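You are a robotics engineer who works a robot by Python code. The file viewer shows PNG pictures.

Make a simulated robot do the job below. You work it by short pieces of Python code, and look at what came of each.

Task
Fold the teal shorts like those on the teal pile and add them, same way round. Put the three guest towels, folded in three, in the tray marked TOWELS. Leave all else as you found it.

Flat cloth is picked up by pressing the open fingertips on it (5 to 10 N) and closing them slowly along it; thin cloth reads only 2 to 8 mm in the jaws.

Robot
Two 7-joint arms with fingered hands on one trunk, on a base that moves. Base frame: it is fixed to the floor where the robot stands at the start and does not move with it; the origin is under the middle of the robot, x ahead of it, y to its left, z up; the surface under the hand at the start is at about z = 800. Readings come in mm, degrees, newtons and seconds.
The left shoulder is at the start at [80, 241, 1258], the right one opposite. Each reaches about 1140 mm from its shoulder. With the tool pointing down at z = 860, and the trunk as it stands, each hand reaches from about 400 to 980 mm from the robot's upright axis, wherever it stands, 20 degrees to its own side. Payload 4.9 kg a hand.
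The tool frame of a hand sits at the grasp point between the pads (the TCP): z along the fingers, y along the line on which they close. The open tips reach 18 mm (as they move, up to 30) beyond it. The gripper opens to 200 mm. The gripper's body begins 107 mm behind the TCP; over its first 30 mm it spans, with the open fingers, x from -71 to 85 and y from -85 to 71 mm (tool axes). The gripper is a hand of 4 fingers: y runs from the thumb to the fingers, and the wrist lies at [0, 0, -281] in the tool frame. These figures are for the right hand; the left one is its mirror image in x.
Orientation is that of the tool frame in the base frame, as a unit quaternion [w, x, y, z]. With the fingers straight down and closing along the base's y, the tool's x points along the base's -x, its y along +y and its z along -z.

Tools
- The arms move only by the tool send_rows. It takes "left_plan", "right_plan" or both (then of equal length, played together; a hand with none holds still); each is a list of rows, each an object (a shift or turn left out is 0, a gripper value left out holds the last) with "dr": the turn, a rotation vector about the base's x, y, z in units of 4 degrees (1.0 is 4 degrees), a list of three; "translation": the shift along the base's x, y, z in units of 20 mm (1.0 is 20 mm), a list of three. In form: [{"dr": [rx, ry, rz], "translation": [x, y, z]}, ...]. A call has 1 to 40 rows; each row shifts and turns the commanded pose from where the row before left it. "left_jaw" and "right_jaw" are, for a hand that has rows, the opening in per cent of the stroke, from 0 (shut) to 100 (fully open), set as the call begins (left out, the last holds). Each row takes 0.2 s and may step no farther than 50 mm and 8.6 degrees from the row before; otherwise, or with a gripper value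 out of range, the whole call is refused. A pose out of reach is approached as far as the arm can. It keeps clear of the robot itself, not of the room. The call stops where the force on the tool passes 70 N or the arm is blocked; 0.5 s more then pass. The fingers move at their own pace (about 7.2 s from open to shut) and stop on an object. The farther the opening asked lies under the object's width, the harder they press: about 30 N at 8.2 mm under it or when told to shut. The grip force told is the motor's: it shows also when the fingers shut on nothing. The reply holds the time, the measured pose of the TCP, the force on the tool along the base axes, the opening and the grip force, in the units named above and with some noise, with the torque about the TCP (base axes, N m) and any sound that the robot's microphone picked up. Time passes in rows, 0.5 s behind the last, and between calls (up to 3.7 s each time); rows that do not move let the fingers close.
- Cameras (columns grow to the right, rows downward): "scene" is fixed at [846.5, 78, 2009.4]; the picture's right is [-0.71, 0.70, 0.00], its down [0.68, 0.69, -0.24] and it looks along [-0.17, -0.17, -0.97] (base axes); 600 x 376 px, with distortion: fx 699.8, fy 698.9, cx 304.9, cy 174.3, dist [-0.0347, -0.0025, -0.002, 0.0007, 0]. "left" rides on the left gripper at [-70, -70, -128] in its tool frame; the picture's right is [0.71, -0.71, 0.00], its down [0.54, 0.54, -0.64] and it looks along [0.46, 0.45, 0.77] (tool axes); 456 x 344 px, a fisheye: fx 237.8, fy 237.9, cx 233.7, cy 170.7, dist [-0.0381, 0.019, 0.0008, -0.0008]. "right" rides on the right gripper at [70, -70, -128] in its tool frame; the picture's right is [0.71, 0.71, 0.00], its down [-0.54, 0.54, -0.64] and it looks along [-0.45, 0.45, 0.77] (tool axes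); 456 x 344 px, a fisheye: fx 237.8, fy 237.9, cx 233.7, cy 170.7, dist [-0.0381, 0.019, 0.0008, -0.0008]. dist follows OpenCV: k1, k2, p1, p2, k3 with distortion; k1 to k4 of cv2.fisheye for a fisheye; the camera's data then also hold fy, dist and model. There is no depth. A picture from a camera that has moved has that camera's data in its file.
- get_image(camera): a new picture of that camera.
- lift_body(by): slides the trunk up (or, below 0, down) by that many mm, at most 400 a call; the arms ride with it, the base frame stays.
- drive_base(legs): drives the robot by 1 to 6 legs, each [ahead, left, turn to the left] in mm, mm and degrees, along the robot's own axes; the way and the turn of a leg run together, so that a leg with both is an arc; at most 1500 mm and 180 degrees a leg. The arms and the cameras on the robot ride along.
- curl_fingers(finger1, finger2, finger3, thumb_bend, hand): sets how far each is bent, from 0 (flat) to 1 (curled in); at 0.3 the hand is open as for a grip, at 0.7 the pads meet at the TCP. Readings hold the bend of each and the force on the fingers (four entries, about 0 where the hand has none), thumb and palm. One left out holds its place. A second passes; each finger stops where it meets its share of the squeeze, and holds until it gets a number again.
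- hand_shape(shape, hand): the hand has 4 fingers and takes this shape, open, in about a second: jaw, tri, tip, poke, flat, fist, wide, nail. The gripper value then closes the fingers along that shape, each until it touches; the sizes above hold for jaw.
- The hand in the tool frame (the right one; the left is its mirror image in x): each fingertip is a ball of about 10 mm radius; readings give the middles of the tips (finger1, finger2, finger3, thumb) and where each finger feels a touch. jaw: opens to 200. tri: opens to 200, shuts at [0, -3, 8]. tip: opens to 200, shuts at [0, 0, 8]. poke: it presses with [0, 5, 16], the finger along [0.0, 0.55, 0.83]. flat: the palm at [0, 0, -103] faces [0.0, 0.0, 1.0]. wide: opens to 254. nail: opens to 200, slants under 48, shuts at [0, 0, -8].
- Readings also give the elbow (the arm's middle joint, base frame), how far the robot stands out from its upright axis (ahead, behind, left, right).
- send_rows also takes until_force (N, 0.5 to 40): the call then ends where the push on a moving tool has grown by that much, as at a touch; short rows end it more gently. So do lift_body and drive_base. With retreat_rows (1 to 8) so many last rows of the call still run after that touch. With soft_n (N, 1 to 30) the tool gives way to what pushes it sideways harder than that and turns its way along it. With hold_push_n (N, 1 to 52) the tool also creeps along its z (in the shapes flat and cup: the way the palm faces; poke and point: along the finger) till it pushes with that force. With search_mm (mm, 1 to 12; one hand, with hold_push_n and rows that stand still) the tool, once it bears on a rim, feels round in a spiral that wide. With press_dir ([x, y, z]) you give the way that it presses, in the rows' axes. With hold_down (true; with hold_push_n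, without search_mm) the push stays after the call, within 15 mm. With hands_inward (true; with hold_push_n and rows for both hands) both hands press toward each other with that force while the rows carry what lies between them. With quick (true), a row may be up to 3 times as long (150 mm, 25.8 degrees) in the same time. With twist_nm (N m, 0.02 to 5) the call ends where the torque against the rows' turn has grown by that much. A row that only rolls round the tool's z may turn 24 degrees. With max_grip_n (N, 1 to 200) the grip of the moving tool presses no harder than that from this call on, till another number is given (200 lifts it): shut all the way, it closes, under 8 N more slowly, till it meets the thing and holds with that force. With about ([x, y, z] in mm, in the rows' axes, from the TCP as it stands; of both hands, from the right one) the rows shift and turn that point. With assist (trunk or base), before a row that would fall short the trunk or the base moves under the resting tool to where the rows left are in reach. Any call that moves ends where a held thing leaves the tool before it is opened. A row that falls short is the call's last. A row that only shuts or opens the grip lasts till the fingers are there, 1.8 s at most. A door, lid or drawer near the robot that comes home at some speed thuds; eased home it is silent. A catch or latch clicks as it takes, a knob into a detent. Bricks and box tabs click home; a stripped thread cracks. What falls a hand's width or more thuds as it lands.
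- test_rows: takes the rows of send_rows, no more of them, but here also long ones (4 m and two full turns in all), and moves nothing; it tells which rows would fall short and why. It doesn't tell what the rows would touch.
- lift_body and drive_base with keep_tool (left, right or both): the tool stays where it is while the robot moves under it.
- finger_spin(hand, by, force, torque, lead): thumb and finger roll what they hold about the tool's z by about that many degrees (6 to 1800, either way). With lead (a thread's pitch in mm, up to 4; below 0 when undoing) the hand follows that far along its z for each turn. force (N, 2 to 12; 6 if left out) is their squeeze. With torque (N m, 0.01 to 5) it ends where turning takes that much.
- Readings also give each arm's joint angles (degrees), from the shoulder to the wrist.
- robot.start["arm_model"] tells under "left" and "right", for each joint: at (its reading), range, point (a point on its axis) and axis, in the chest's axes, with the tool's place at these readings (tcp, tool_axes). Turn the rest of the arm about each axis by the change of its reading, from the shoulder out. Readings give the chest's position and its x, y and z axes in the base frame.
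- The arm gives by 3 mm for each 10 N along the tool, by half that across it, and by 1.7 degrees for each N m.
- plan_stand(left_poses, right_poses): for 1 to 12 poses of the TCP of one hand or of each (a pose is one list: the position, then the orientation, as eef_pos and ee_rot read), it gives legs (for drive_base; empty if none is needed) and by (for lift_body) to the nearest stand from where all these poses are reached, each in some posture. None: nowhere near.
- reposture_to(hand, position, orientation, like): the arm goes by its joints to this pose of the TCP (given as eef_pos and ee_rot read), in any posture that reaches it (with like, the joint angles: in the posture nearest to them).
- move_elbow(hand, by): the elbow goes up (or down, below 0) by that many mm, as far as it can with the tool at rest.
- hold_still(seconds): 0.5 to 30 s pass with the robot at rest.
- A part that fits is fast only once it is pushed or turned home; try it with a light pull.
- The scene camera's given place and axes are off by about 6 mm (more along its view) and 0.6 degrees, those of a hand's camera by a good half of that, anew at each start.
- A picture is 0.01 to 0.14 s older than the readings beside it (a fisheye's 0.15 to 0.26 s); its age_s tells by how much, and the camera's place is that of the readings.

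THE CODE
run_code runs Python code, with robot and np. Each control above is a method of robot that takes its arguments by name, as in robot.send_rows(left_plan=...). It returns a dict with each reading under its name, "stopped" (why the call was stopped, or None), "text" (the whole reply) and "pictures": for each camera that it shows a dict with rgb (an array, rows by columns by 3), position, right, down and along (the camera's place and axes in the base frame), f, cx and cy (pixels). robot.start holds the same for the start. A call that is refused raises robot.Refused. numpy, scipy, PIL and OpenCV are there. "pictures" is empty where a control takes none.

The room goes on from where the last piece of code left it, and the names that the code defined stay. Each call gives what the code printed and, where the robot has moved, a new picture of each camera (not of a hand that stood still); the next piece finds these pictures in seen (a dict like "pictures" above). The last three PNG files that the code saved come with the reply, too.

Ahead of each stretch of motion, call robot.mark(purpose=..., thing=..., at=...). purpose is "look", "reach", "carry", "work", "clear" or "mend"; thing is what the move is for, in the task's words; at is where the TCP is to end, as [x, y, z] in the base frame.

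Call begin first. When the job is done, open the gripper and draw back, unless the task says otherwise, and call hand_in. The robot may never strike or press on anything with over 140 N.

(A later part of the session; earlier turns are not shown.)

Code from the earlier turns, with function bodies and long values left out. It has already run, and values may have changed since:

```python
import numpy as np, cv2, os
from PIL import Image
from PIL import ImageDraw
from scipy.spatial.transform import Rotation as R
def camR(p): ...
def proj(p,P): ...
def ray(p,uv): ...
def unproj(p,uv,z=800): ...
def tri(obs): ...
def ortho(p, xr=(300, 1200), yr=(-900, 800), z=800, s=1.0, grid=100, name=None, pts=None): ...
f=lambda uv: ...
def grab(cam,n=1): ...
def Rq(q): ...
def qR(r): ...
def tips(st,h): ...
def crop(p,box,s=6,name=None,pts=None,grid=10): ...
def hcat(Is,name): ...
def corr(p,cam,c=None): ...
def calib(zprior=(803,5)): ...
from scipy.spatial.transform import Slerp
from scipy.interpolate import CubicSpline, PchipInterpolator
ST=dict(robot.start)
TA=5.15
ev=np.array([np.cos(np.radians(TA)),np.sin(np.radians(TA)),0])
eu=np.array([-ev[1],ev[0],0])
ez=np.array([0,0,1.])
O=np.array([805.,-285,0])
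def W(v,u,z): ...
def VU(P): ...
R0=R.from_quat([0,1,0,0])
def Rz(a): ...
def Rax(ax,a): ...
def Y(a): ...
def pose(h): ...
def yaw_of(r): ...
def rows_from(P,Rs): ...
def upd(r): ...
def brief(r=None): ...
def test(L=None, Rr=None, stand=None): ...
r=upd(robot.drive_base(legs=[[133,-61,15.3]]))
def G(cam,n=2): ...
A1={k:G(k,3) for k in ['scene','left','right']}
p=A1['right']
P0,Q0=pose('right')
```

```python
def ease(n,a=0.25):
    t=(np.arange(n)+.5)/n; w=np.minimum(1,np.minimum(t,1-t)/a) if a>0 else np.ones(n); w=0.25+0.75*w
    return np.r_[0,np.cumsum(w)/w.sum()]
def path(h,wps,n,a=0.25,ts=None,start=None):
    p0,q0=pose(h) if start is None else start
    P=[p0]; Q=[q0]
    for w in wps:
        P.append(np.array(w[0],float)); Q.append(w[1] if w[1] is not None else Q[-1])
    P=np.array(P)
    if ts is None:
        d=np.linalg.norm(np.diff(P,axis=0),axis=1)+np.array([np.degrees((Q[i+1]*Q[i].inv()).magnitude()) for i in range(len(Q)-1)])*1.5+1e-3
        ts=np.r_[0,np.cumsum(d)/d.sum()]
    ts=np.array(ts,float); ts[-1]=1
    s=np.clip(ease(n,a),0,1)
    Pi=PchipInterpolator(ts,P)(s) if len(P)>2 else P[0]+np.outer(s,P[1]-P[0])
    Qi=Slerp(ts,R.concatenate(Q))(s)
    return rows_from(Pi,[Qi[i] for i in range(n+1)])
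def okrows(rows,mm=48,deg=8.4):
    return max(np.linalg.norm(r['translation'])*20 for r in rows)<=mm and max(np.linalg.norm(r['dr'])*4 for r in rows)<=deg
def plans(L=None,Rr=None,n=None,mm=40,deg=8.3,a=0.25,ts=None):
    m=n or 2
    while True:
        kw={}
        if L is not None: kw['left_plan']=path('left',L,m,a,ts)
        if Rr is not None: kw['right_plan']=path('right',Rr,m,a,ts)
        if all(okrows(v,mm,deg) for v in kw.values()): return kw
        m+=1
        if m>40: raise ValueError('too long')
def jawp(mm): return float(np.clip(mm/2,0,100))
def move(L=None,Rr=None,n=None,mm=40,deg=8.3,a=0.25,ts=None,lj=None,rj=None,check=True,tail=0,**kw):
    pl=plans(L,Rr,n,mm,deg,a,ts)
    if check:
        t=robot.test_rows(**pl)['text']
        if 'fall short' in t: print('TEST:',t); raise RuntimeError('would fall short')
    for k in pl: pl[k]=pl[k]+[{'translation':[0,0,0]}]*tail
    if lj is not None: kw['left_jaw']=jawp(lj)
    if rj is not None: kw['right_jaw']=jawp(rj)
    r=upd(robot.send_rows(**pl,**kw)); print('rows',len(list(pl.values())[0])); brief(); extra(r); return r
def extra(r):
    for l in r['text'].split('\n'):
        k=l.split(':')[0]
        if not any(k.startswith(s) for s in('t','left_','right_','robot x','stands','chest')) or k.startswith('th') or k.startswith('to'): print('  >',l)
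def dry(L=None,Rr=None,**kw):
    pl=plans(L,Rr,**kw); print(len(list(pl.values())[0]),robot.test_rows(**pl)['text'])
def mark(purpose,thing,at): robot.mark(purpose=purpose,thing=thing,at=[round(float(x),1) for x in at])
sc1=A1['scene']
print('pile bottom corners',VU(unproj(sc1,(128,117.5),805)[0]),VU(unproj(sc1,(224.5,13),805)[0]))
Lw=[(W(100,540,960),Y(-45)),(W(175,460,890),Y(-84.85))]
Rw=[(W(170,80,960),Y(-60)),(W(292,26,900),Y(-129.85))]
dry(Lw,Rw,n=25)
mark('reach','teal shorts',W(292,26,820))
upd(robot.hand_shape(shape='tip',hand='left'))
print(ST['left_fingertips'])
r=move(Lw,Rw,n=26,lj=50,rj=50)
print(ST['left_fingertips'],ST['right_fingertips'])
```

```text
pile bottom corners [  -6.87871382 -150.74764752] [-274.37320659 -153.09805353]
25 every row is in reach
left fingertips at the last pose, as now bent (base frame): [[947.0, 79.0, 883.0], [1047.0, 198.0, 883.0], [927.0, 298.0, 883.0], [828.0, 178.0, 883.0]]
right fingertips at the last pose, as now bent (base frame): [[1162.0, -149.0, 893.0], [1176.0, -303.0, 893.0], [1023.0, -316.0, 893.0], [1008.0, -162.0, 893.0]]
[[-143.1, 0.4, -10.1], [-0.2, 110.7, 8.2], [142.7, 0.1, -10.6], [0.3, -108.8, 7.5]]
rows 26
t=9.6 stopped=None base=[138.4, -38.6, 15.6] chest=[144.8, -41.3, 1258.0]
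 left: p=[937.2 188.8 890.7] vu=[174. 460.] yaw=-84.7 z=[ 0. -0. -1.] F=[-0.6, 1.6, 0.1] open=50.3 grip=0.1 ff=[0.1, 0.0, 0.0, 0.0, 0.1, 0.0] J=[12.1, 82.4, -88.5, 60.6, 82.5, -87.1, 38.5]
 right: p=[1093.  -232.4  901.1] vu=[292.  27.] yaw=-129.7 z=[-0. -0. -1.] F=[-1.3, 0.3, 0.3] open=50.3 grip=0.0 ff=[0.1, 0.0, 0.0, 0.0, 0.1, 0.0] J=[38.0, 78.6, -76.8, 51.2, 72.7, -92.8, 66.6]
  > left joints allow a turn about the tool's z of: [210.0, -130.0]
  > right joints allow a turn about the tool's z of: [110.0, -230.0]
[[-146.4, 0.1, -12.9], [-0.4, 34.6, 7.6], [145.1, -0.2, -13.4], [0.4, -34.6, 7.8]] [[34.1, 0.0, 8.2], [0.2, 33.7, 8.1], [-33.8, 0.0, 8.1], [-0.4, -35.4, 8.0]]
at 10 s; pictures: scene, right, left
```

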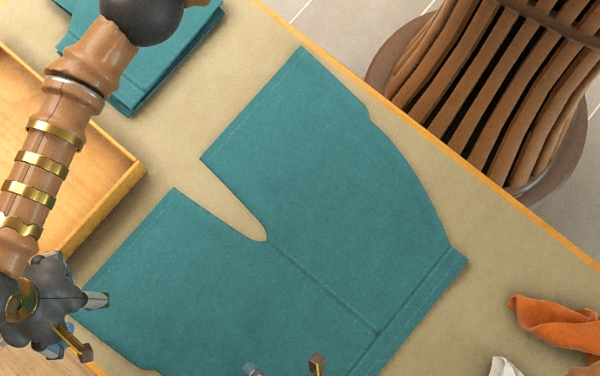

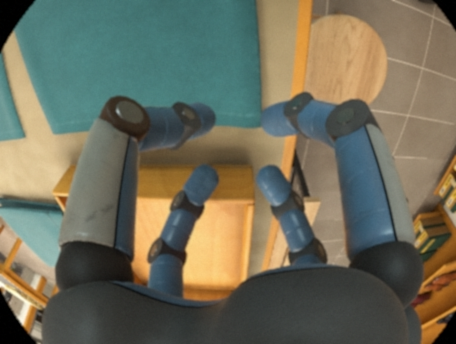

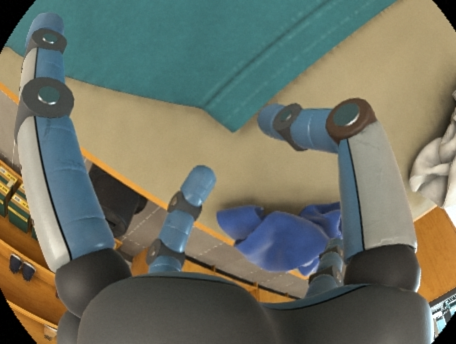

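```python
def ovu(p,vr,ur,z=803,s=2.0,grid=50,name=None,pts=None):
    # table axes: up=+v, left=+u
    vs=np.arange(vr[1],vr[0],-1/s); us=np.arange(ur[1],ur[0],-1/s)
    V,U=np.meshgrid(vs,us,indexing='ij')
    P=O+V[...,None]*ev+U[...,None]*eu+z*ez
    uv=proj(p,P).astype(np.float32)
    im=cv2.remap(p['rgb'],uv[...,0],uv[...,1],cv2.INTER_CUBIC)
    I=Image.fromarray(im); D=ImageDraw.Draw(I,'RGBA')
    if grid:
        for x in range(int(np.ceil(vr[0]/grid)*grid),int(vr[1])+1,grid):
            r=(vr[1]-x)*s; D.line([(0,r),(I.width,r)],fill=(255,255,255,60)); D.text((2,r),str(x),fill=(255,0,0,255))
        for y in range(int(np.ceil(ur[0]/grid)*grid),int(ur[1])+1,grid):
            c=(ur[1]-y)*s; D.line([(c,0),(c,I.height)],fill=(255,255,255,60)); D.text((c+2,2),str(y),fill=(255,0,0,255))
    if pts is not None:
        for q in pts:
            r=(vr[1]-q[0])*s; c=(ur[1]-q[1])*s; D.ellipse([c-4,r-4,c+4,r+4],outline=(255,0,255,255))
    if name: I.save(name)
    return I
A2={k:G(k,3) for k in ['scene','left','right']}
hcat([ovu(A2['left'],(50,350),(350,600),s=3,pts=[VU(t) for t in tips(ST,'left')]),ovu(A2['right'],(100,400),(-100,150),s=3,pts=[VU(t) for t in tips(ST,'right')])],'a.png')
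hcat([crop(A2['left'],(0,0,456,344),2,grid=50),crop(A2['right'],(0,0,456,344),2,grid=50)],'b.png')
p=A2['right']; P0,Q0=pose('right')
for n,uv in dict(dip=(185,115),pip=(127,112),base=(95,265)).items():
    v=Q0.inv().apply(ray(p,uv)[0]); o=Q0.inv().apply(p['position']-P0); t=(13-o[0])/v[0]; print(n,(o+t*v).round())
X,e=tri([(A1['right'],(277,253.5)),(A2['left'],(233,132))]); print(X,VU(X),e)
```

```text
dip [ 13. -51. -21.]
pip [ 13. -74. -49.]
base [  13.  -61. -108.]
[952.84791777 208.12231943 813.74824832] [191.51544404 477.86029696] [0.3, 0.3]
at 10 s; pictures: a.png, b.png
```

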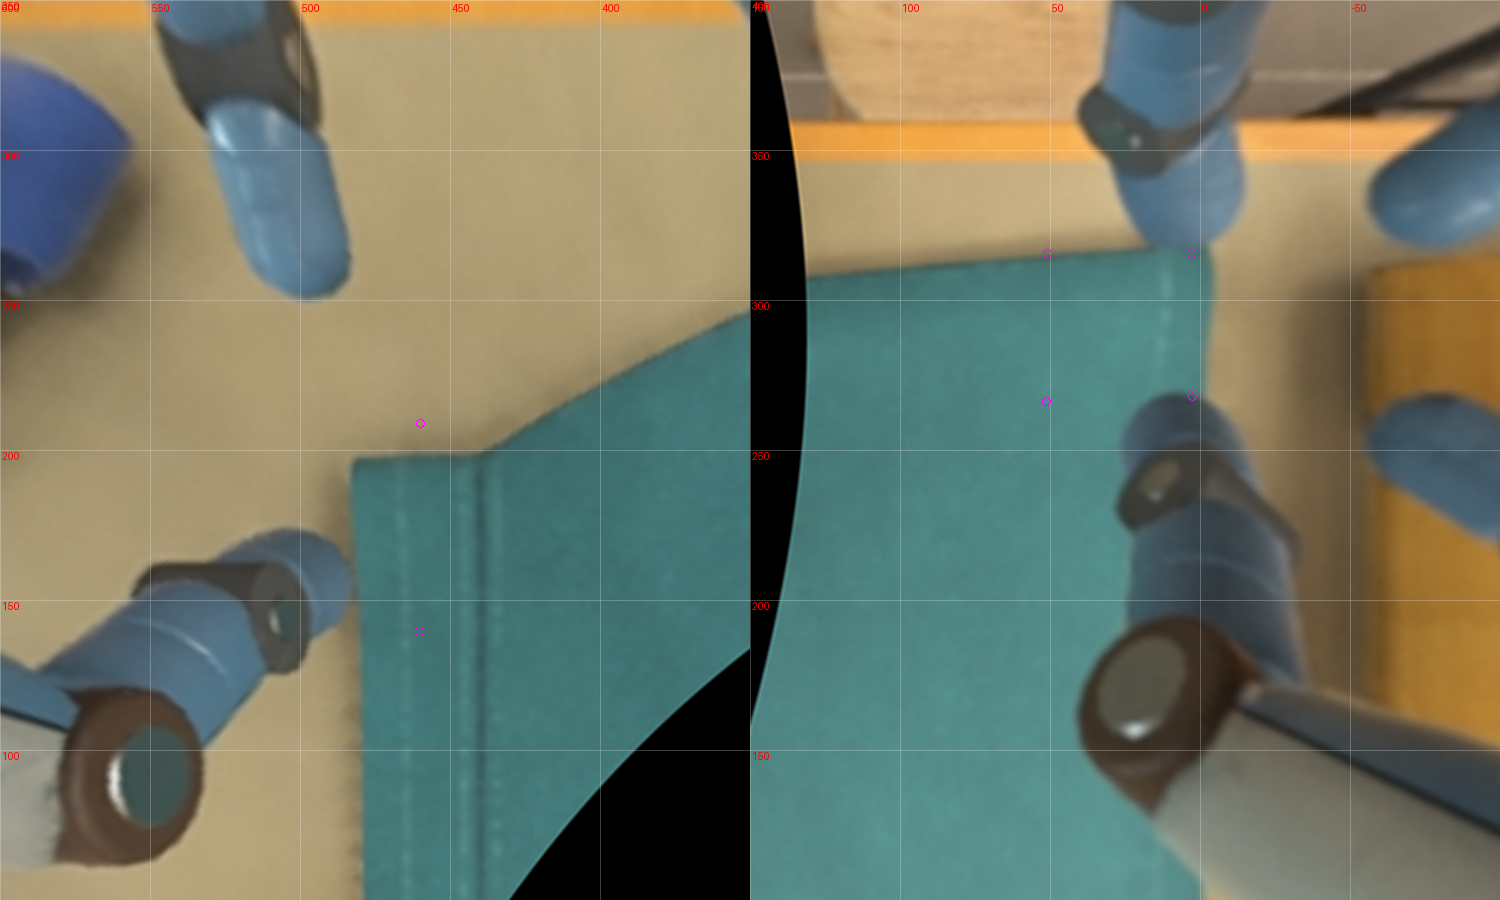

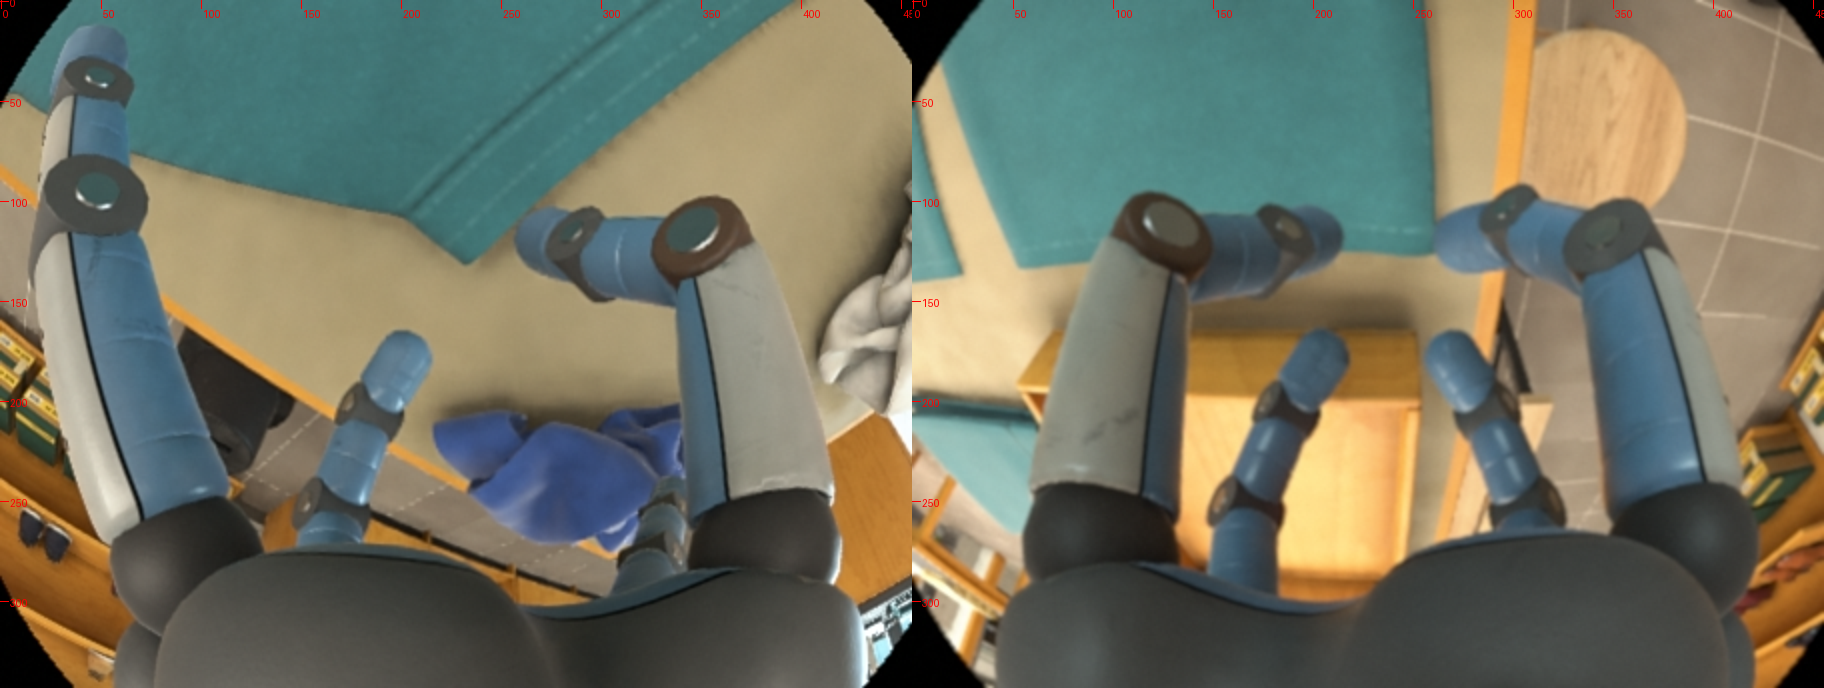

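```python
Z=lambda n:[{'translation':[0,0,0]} for i in range(n)]
def still(hands,n,lj=None,rj=None,**kw):
    for h in hands: kw[h+'_plan']=Z(n)
    if lj is not None: kw['left_jaw']=jawp(lj)
    if rj is not None: kw['right_jaw']=jawp(rj)
    r=upd(robot.send_rows(**kw)); brief(); extra(r); return r
BOTH=['left','right']
r=move([(W(176,459,835),Y(-84.85))],[(W(292,26,831),Y(-129.85))],n=6)
r=still(BOTH,8,hold_push_n=7)
print(tips(ST,'left').round(1),tips(ST,'right').round(1))
print(r['text'])
```

```text
rows 6
t=11.3 stopped=None base=[138.4, -38.6, 15.6] chest=[144.9, -41.4, 1258.4]
 left: p=[938.8 187.9 835.2] vu=[176. 459.] yaw=-84.7 z=[ 0. -0. -1.] F=[-1.3, -0.3, -0.5] open=50.3 grip=0.1 ff=[0.1, 0.0, 0.1, 0.0, 0.0, 0.1] J=[10.7, 79.0, -90.5, 57.4, 80.9, -83.3, 37.1]
 right: p=[1092.3 -233.   830.5] vu=[291.  26.] yaw=-129.7 z=[-0.01 -0.   -1.  ] F=[0.0, 0.6, 1.0] open=50.3 grip=0.1 ff=[0.0, 0.1, 0.0, 0.0, 0.0, 0.0] J=[36.6, 74.0, -77.3, 47.5, 69.6, -88.2, 64.6]
  > left joints allow a turn about the tool's z of: [200.0, -140.0]
  > right joints allow a turn about the tool's z of: [110.0, -230.0]
t=13.4 stopped=None base=[138.4, -38.5, 15.6] chest=[143.2, -41.5, 1258.5]
 left: p=[938.5 187.2 820.3] vu=[175. 458.] yaw=-85.2 z=[-0.  0. -1.] F=[0.2, -4.1, 6.6] open=49.6 grip=0.1 ff=[0.0, 0.0, 0.0, 0.1, 0.1, 0.0] J=[9.8, 77.9, -90.6, 55.5, 80.2, -82.7, 35.7]
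 right: p=[1092.8 -232.9  820.7] vu=[291.  26.] yaw=-130.2 z=[-0.    0.01 -1.  ] F=[1.1, 0.5, 7.2] open=51.4 grip=0.0 ff=[0.0, 0.1, 0.1, 0.1, 0.1, 0.0] J=[36.0, 73.3, -76.9, 46.0, 69.2, -87.3, 64.1]
  > left joints allow a turn about the tool's z of: [200.0, -140.0]
  > right joints allow a turn about the tool's z of: [110.0, -230.0]
[[950.8  41.3 832.8]
 [973.  189.7 812.6]
 [926.2 331.7 834.1]
 [904.7 184.4 812.5]] [[1114.8 -206.8  812.6]
 [1119.5 -255.9  812.4]
 [1071.  -258.7  812.5]
 [1065.5 -210.3  812.9]]
t: 13.4
left_eef_pos: [938.5, 187.2, 820.3]
left_ee_rot: [-0.002, 0.677, 0.736, 0.0]
left_ft_force: [0.2, -4.1, 6.6]
left_mean force: [-0.17, -1.82, 2.46]
left_moment: [0.66, 0.23, 0.05]
left_opening: 49.6
left_grip_force: 0.1
left_shape: tip
left_bend: [0.0, 0.6, 0.0, 0.6]
left_finger forces: [0.0, 0.0, 0.0, 0.1, 0.1, 0.0]
left_fingertips: [[-146.4, 0.1, -12.9], [-0.4, 34.6, 7.6], [145.1, -0.2, -13.4], [0.0, -33.9, 7.9]]
left_joint angles: [9.8, 77.9, -90.6, 55.5, 80.2, -82.7, 35.7]
left_elbow: [563.0, 361.0, 1165.0]
right_eef_pos: [1092.8, -232.9, 820.7]
right_ee_rot: [-0.003, 0.907, 0.421, 0.0]
right_ft_force: [1.1, 0.5, 7.2]
right_mean force: [0.81, 0.14, 3.05]
right_moment: [-0.17, 0.4, 0.33]
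right_opening: 51.4
right_grip_force: 0.0
right_shape: jaw
right_bend: [0.6, 0.6, 0.6, 0.6]
right_finger forces: [0.0, 0.1, 0.1, 0.1, 0.1, 0.0]
right_fingertips: [[34.1, 0.0, 8.2], [-0.4, 35.3, 8.1], [-33.8, 0.0, 8.1], [-0.4, -35.4, 8.0]]
right_joint angles: [36.0, 73.3, -76.9, 46.0, 69.2, -87.3, 64.1]
right_elbow: [696.0, -366.1, 1139.0]
left joints allow a turn about the tool's z of: [200.0, -140.0]
right joints allow a turn about the tool's z of: [110.0, -230.0]
trunk travel left (down, up): [-276.0, 564.0]
robot x, y, heading: [138.4, -38.5, 15.6]
stands out: [950.0, 300.0, 350.0, 550.0]
chest position: [143.2, -41.5, 1258.5]
chest axes: [[0.9637, 0.2669, -0.0049], [-0.2669, 0.9637, 0.0011], [0.005, 0.0002, 1.0]]
at 13 s; pictures: scene, right, left
```

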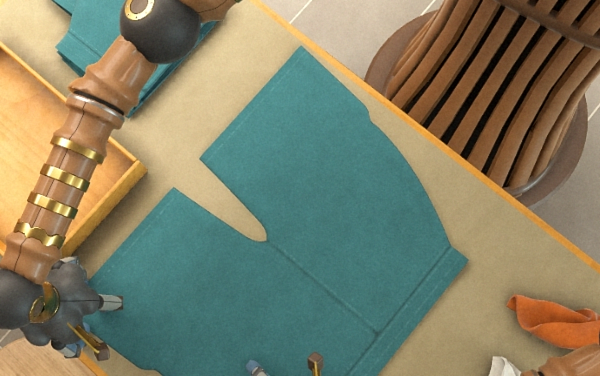

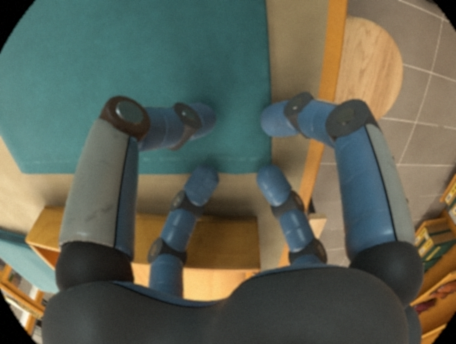

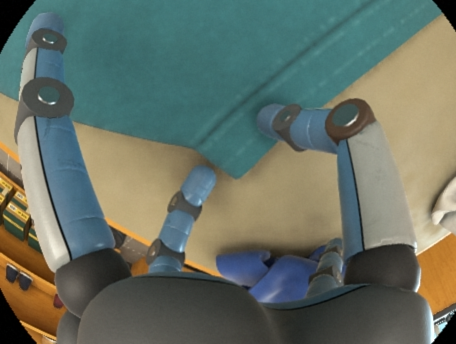

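```python
mark('reach','teal shorts',pose('right')[0])
r=still(BOTH,12,lj=0,rj=0,hold_push_n=7)
print(tips(ST,'left').round(1),tips(ST,'right').round(1))
def zoomhands(name='a.png',box=(130,60,340,230),s=4,hands=('left','right')):
    hcat([crop(G(h,2),box,s,grid=0) for h in hands],name)
zoomhands()
```

```text
t=18.9 stopped=None base=[138.4, -38.6, 15.6] chest=[143.1, -41.7, 1258.4]
 left: p=[939.  187.6 817.5] vu=[176. 459.] yaw=-85.1 z=[-0. -0. -1.] F=[-0.8, -4.3, 7.6] open=16.6 grip=29.5 ff=[0.0, 0.0, 0.0, 0.1, 0.0, 0.0] J=[9.9, 77.6, -90.4, 55.4, 79.9, -82.5, 35.6]
 right: p=[1092.8 -232.6  821.3] vu=[291.  26.] yaw=-130.1 z=[ 0. -0. -1.] F=[1.2, 0.0, 7.2] open=18.1 grip=30.1 ff=[0.0, 0.0, 0.0, 0.1, 0.0, 0.0] J=[36.3, 73.2, -77.0, 46.8, 68.8, -87.2, 64.6]
  > left joints allow a turn about the tool's z of: [200.0, -140.0]
  > right joints allow a turn about the tool's z of: [110.0, -230.0]
[[949.   72.1 811.6]
 [936.7 187.9 812. ]
 [928.9 303.  811.4]
 [914.9 185.8 812.1]] [[1096.9 -223.1  814.2]
 [1099.4 -238.3  812.9]
 [1081.4 -238.8  813.4]
 [1078.8 -220.3  817.2]]
at 19 s; pictures: scene, right, left, a.png
```

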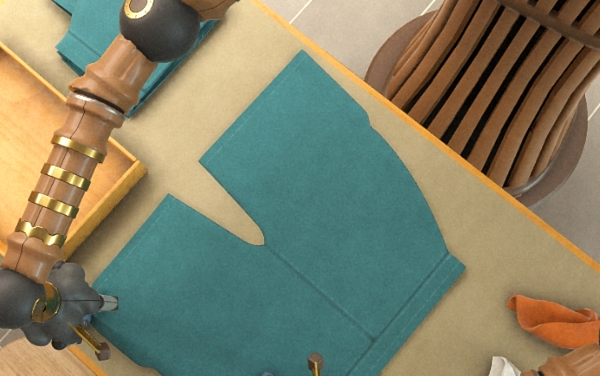

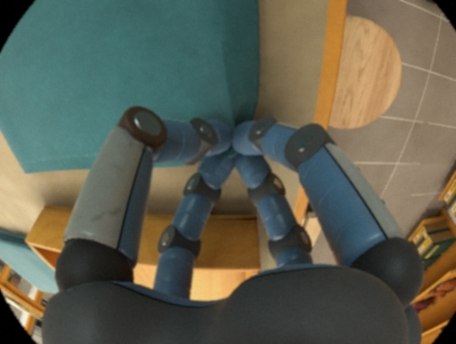

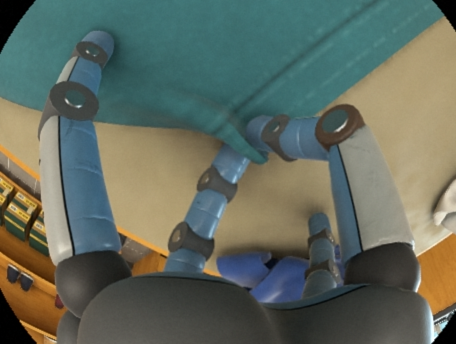

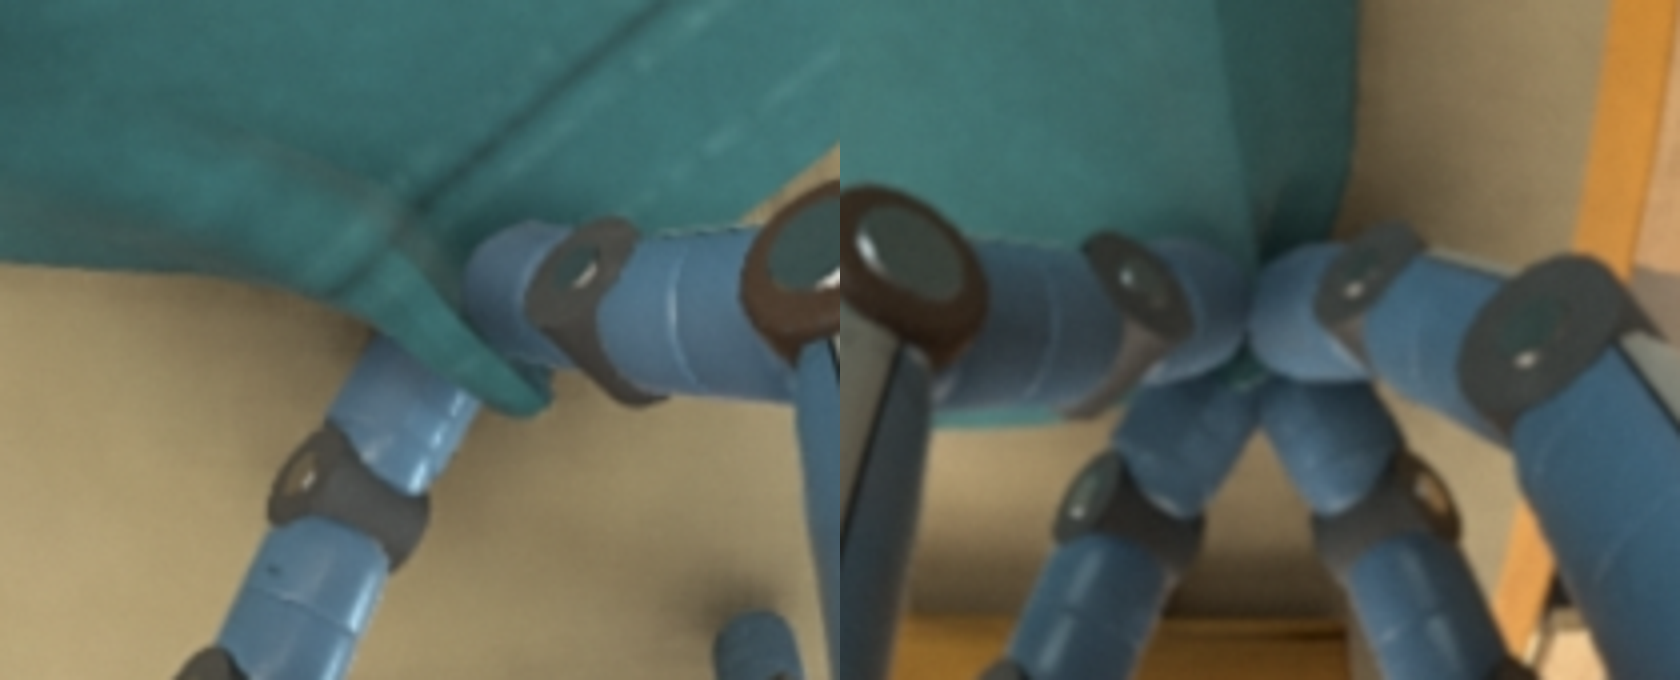

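```python
s=G('scene',3)
ovu(s,(-360,360),(-80,560),s=1.6,name='b.png',pts=[VU(t) for h in BOTH for t in tips(ST,h)])
print([VU(tips(ST,h)[[1,3]].mean(0)) for h in BOTH])
mark('work','teal shorts',W(-275,26,830))
r=move([(W(166,459,848),None)],[(W(275,26,870),None)],n=6)
zoomhands()
print(tips(ST,'left').round(1),tips(ST,'right').round(1))
```

```text
[array([162.71731229, 459.11188213]), array([287.99086031,  29.97215469])]
rows 6
t=20.5 stopped=None base=[138.4, -38.6, 15.6] chest=[144.8, -41.4, 1258.3]
 left: p=[929.  187.2 845. ] vu=[166. 459.] yaw=-85.1 z=[ 0.  0. -1.] F=[0.2, 1.0, -0.9] open=16.6 grip=30.2 ff=[0.0, 0.0, 0.0, 0.0, 0.1, 0.0] J=[12.4, 78.9, -89.5, 61.2, 79.6, -84.9, 38.7]
 right: p=[1076.6 -234.8  866.7] vu=[275.  26.] yaw=-130.1 z=[ 0.  0. -1.] F=[-0.4, -0.3, -0.6] open=18.1 grip=30.2 ff=[0.0, 0.0, 0.0, 0.0, 0.1, 0.0] J=[40.5, 74.3, -75.5, 56.2, 68.7, -92.5, 68.8]
  > left joints allow a turn about the tool's z of: [210.0, -130.0]
  > right joints allow a turn about the tool's z of: [110.0, -240.0]
[[939.   71.8 838.6]
 [926.8 187.5 839.5]
 [918.9 302.6 839.4]
 [905.  185.4 839.5]] [[1080.7 -225.3  859.6]
 [1083.2 -240.5  858.3]
 [1065.2 -241.   858.9]
 [1062.6 -222.5  862.7]]
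at 21 s; pictures: scene, right, left, b.png, a.png
```

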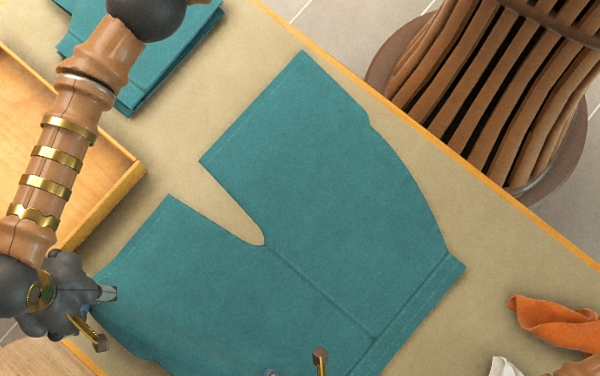

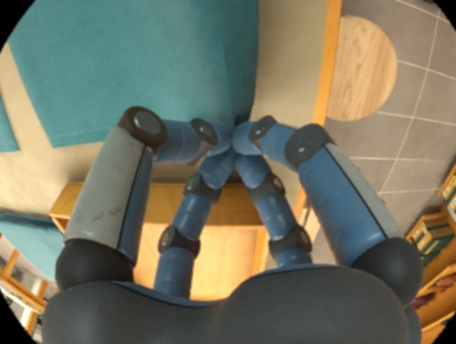

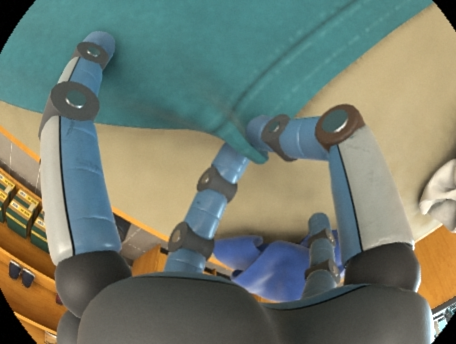

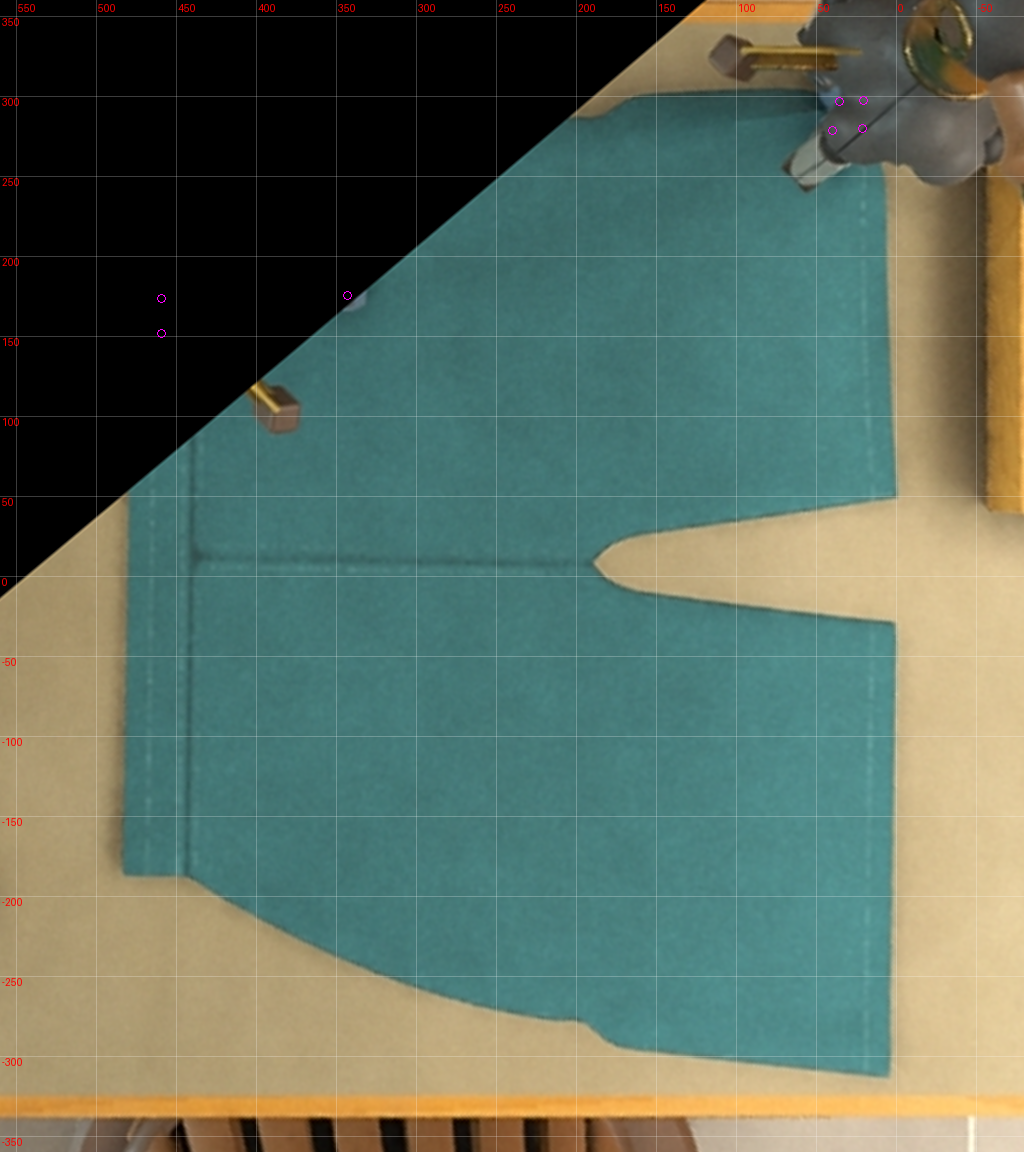

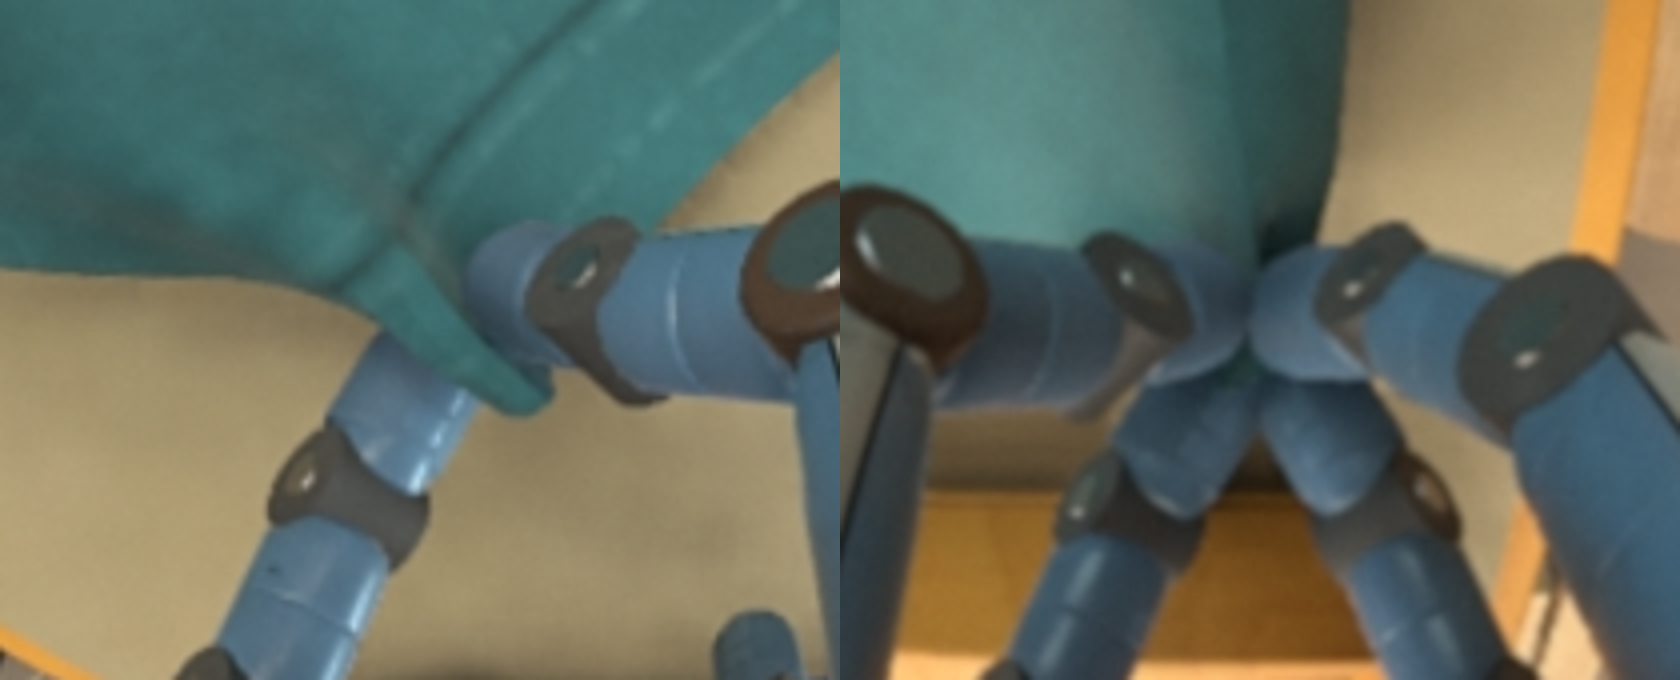

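```python
def pc_off(h):
    t=np.array(ST[h+'_fingertips']); return t[[1,3]].mean(0) if ST[h+'_shape']=='tip' else t.mean(0)
def PC(h):
    p,q=pose(h); return p+q.apply(pc_off(h))
def at(h,v,u,z,q):  # TCP pose that puts the pinch centre at (v,u,z)
    return (W(v,u,z)-q.apply(pc_off(h)),q)
print(VU(PC('left')),PC('left'),VU(PC('right')),PC('right'),ST['left_bend'])
def arc(h,c,u,Rr,th,yaw,z0=806): 
    a=np.radians(th); return at(h,c+Rr*np.cos(a),u,z0+Rr*np.sin(a),Y(yaw))
Lw=[arc('left',12,459,143,35,-100),arc('left',12,459,142,62,-135),arc('left',12,458,142,92,-168)]
Rw=[arc('right',9,29,262,35,-122),arc('right',9,29,260,62,-108),arc('right',9,29,262,92,-92)]
r=move(Lw,Rw,n=16,ts=[0,.3,.63,1])
zoomhands()
```

```text
[152.74613626 459.63339139] [915.87122772 186.48892616 839.48074169] [271.58743485  28.41248345] [1072.9406634  -232.32358329  859.87044175] [0.26, 0.74, 0.26, 0.62]
rows 16
t=24.5 stopped=None base=[138.4, -38.6, 15.6] chest=[143.1, -41.9, 1256.7]
 left: p=[773.4 158.2 953.4] vu=[  8. 444.] yaw=-168.0 z=[ 0.  0. -1.] F=[0.1, -3.4, 1.0] open=16.3 grip=29.9 ff=[0.1, 0.0, 0.0, 0.1, 0.0, 0.1] J=[26.8, 86.0, -88.8, 99.3, 86.1, -91.7, -21.1]
 right: p=[ 807.2 -255.7 1075.1] vu=[ 5. 29.] yaw=-91.9 z=[-0. -0. -1.] F=[0.8, 0.5, -0.4] open=18.1 grip=30.0 ff=[0.0, 0.0, 0.0, 0.0, 0.1, 0.1] J=[69.9, 92.4, -78.1, 115.1, 97.0, -99.8, 63.5]
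  > left joints allow a turn about the tool's z of: [150.0, -200.0]
  > right joints allow a turn about the tool's z of: [110.0, -230.0]
at 27 s; pictures: scene, right, left, a.png
```

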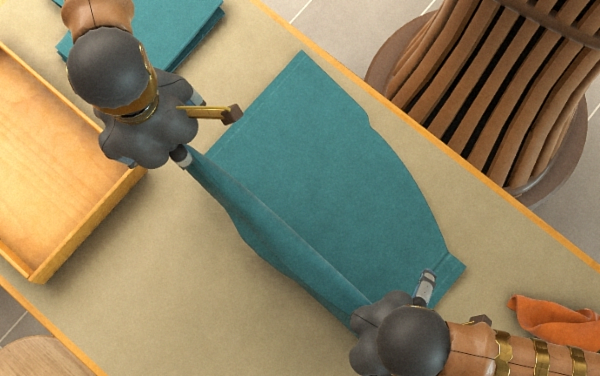

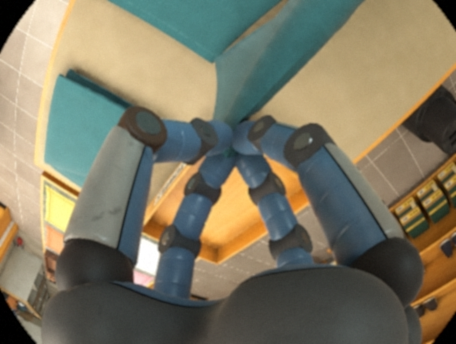

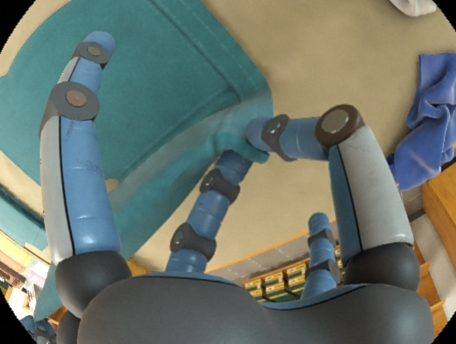

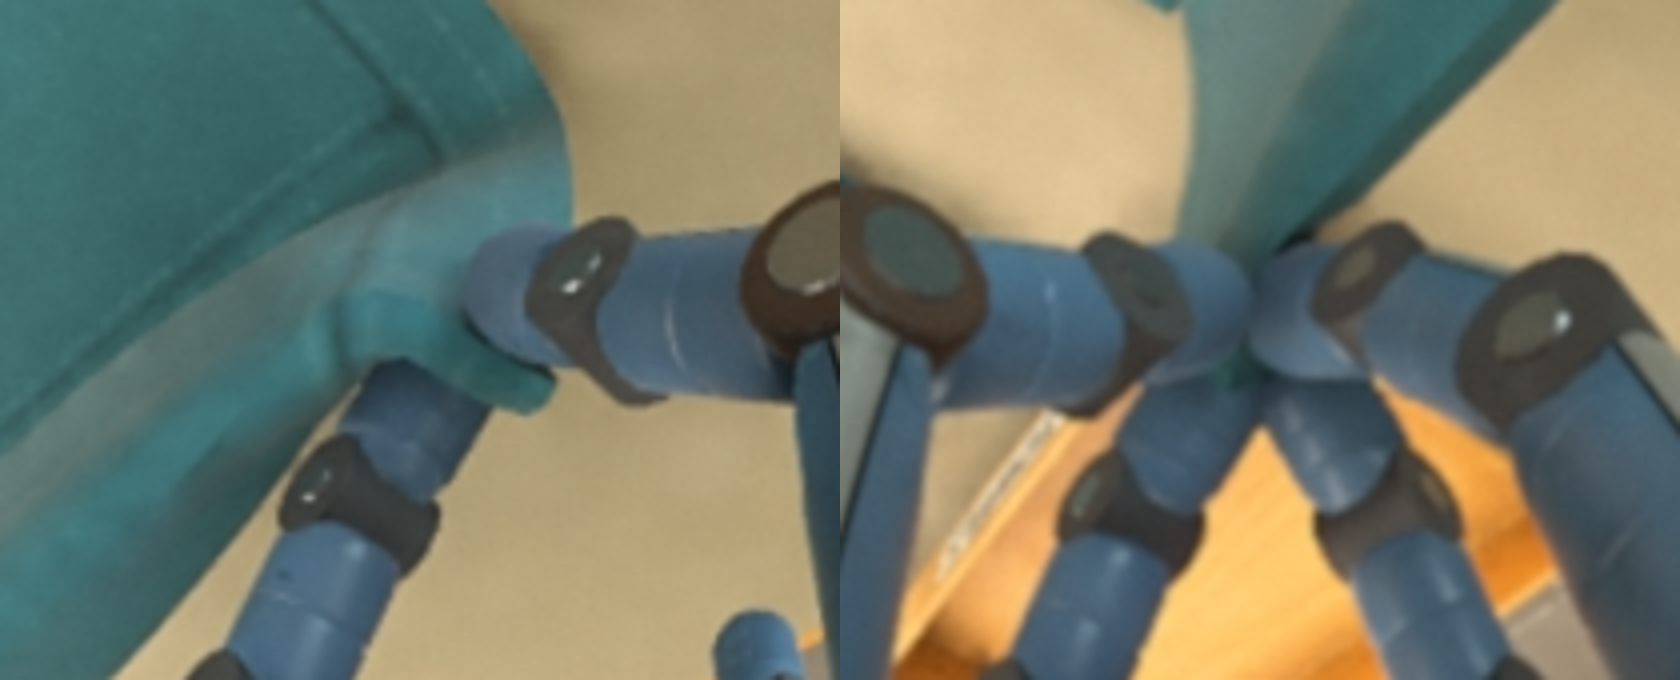

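```python
A3={k:G(k,4) for k in ['scene','left','right']}
crop(A3['right'],(0,0,456,344),4,'a.png',grid=20)
ovu(A3['right'],(-400,400),(-1100,100),z=825,s=1.4,grid=100,name='b.png')
hcat([crop(A3['scene'],(150,100,480,376),3,grid=0),crop(A3['left'],(0,0,456,344),2,grid=0)],'c.png')
```

```text
at 27 s; pictures: a.png, b.png, c.png
```

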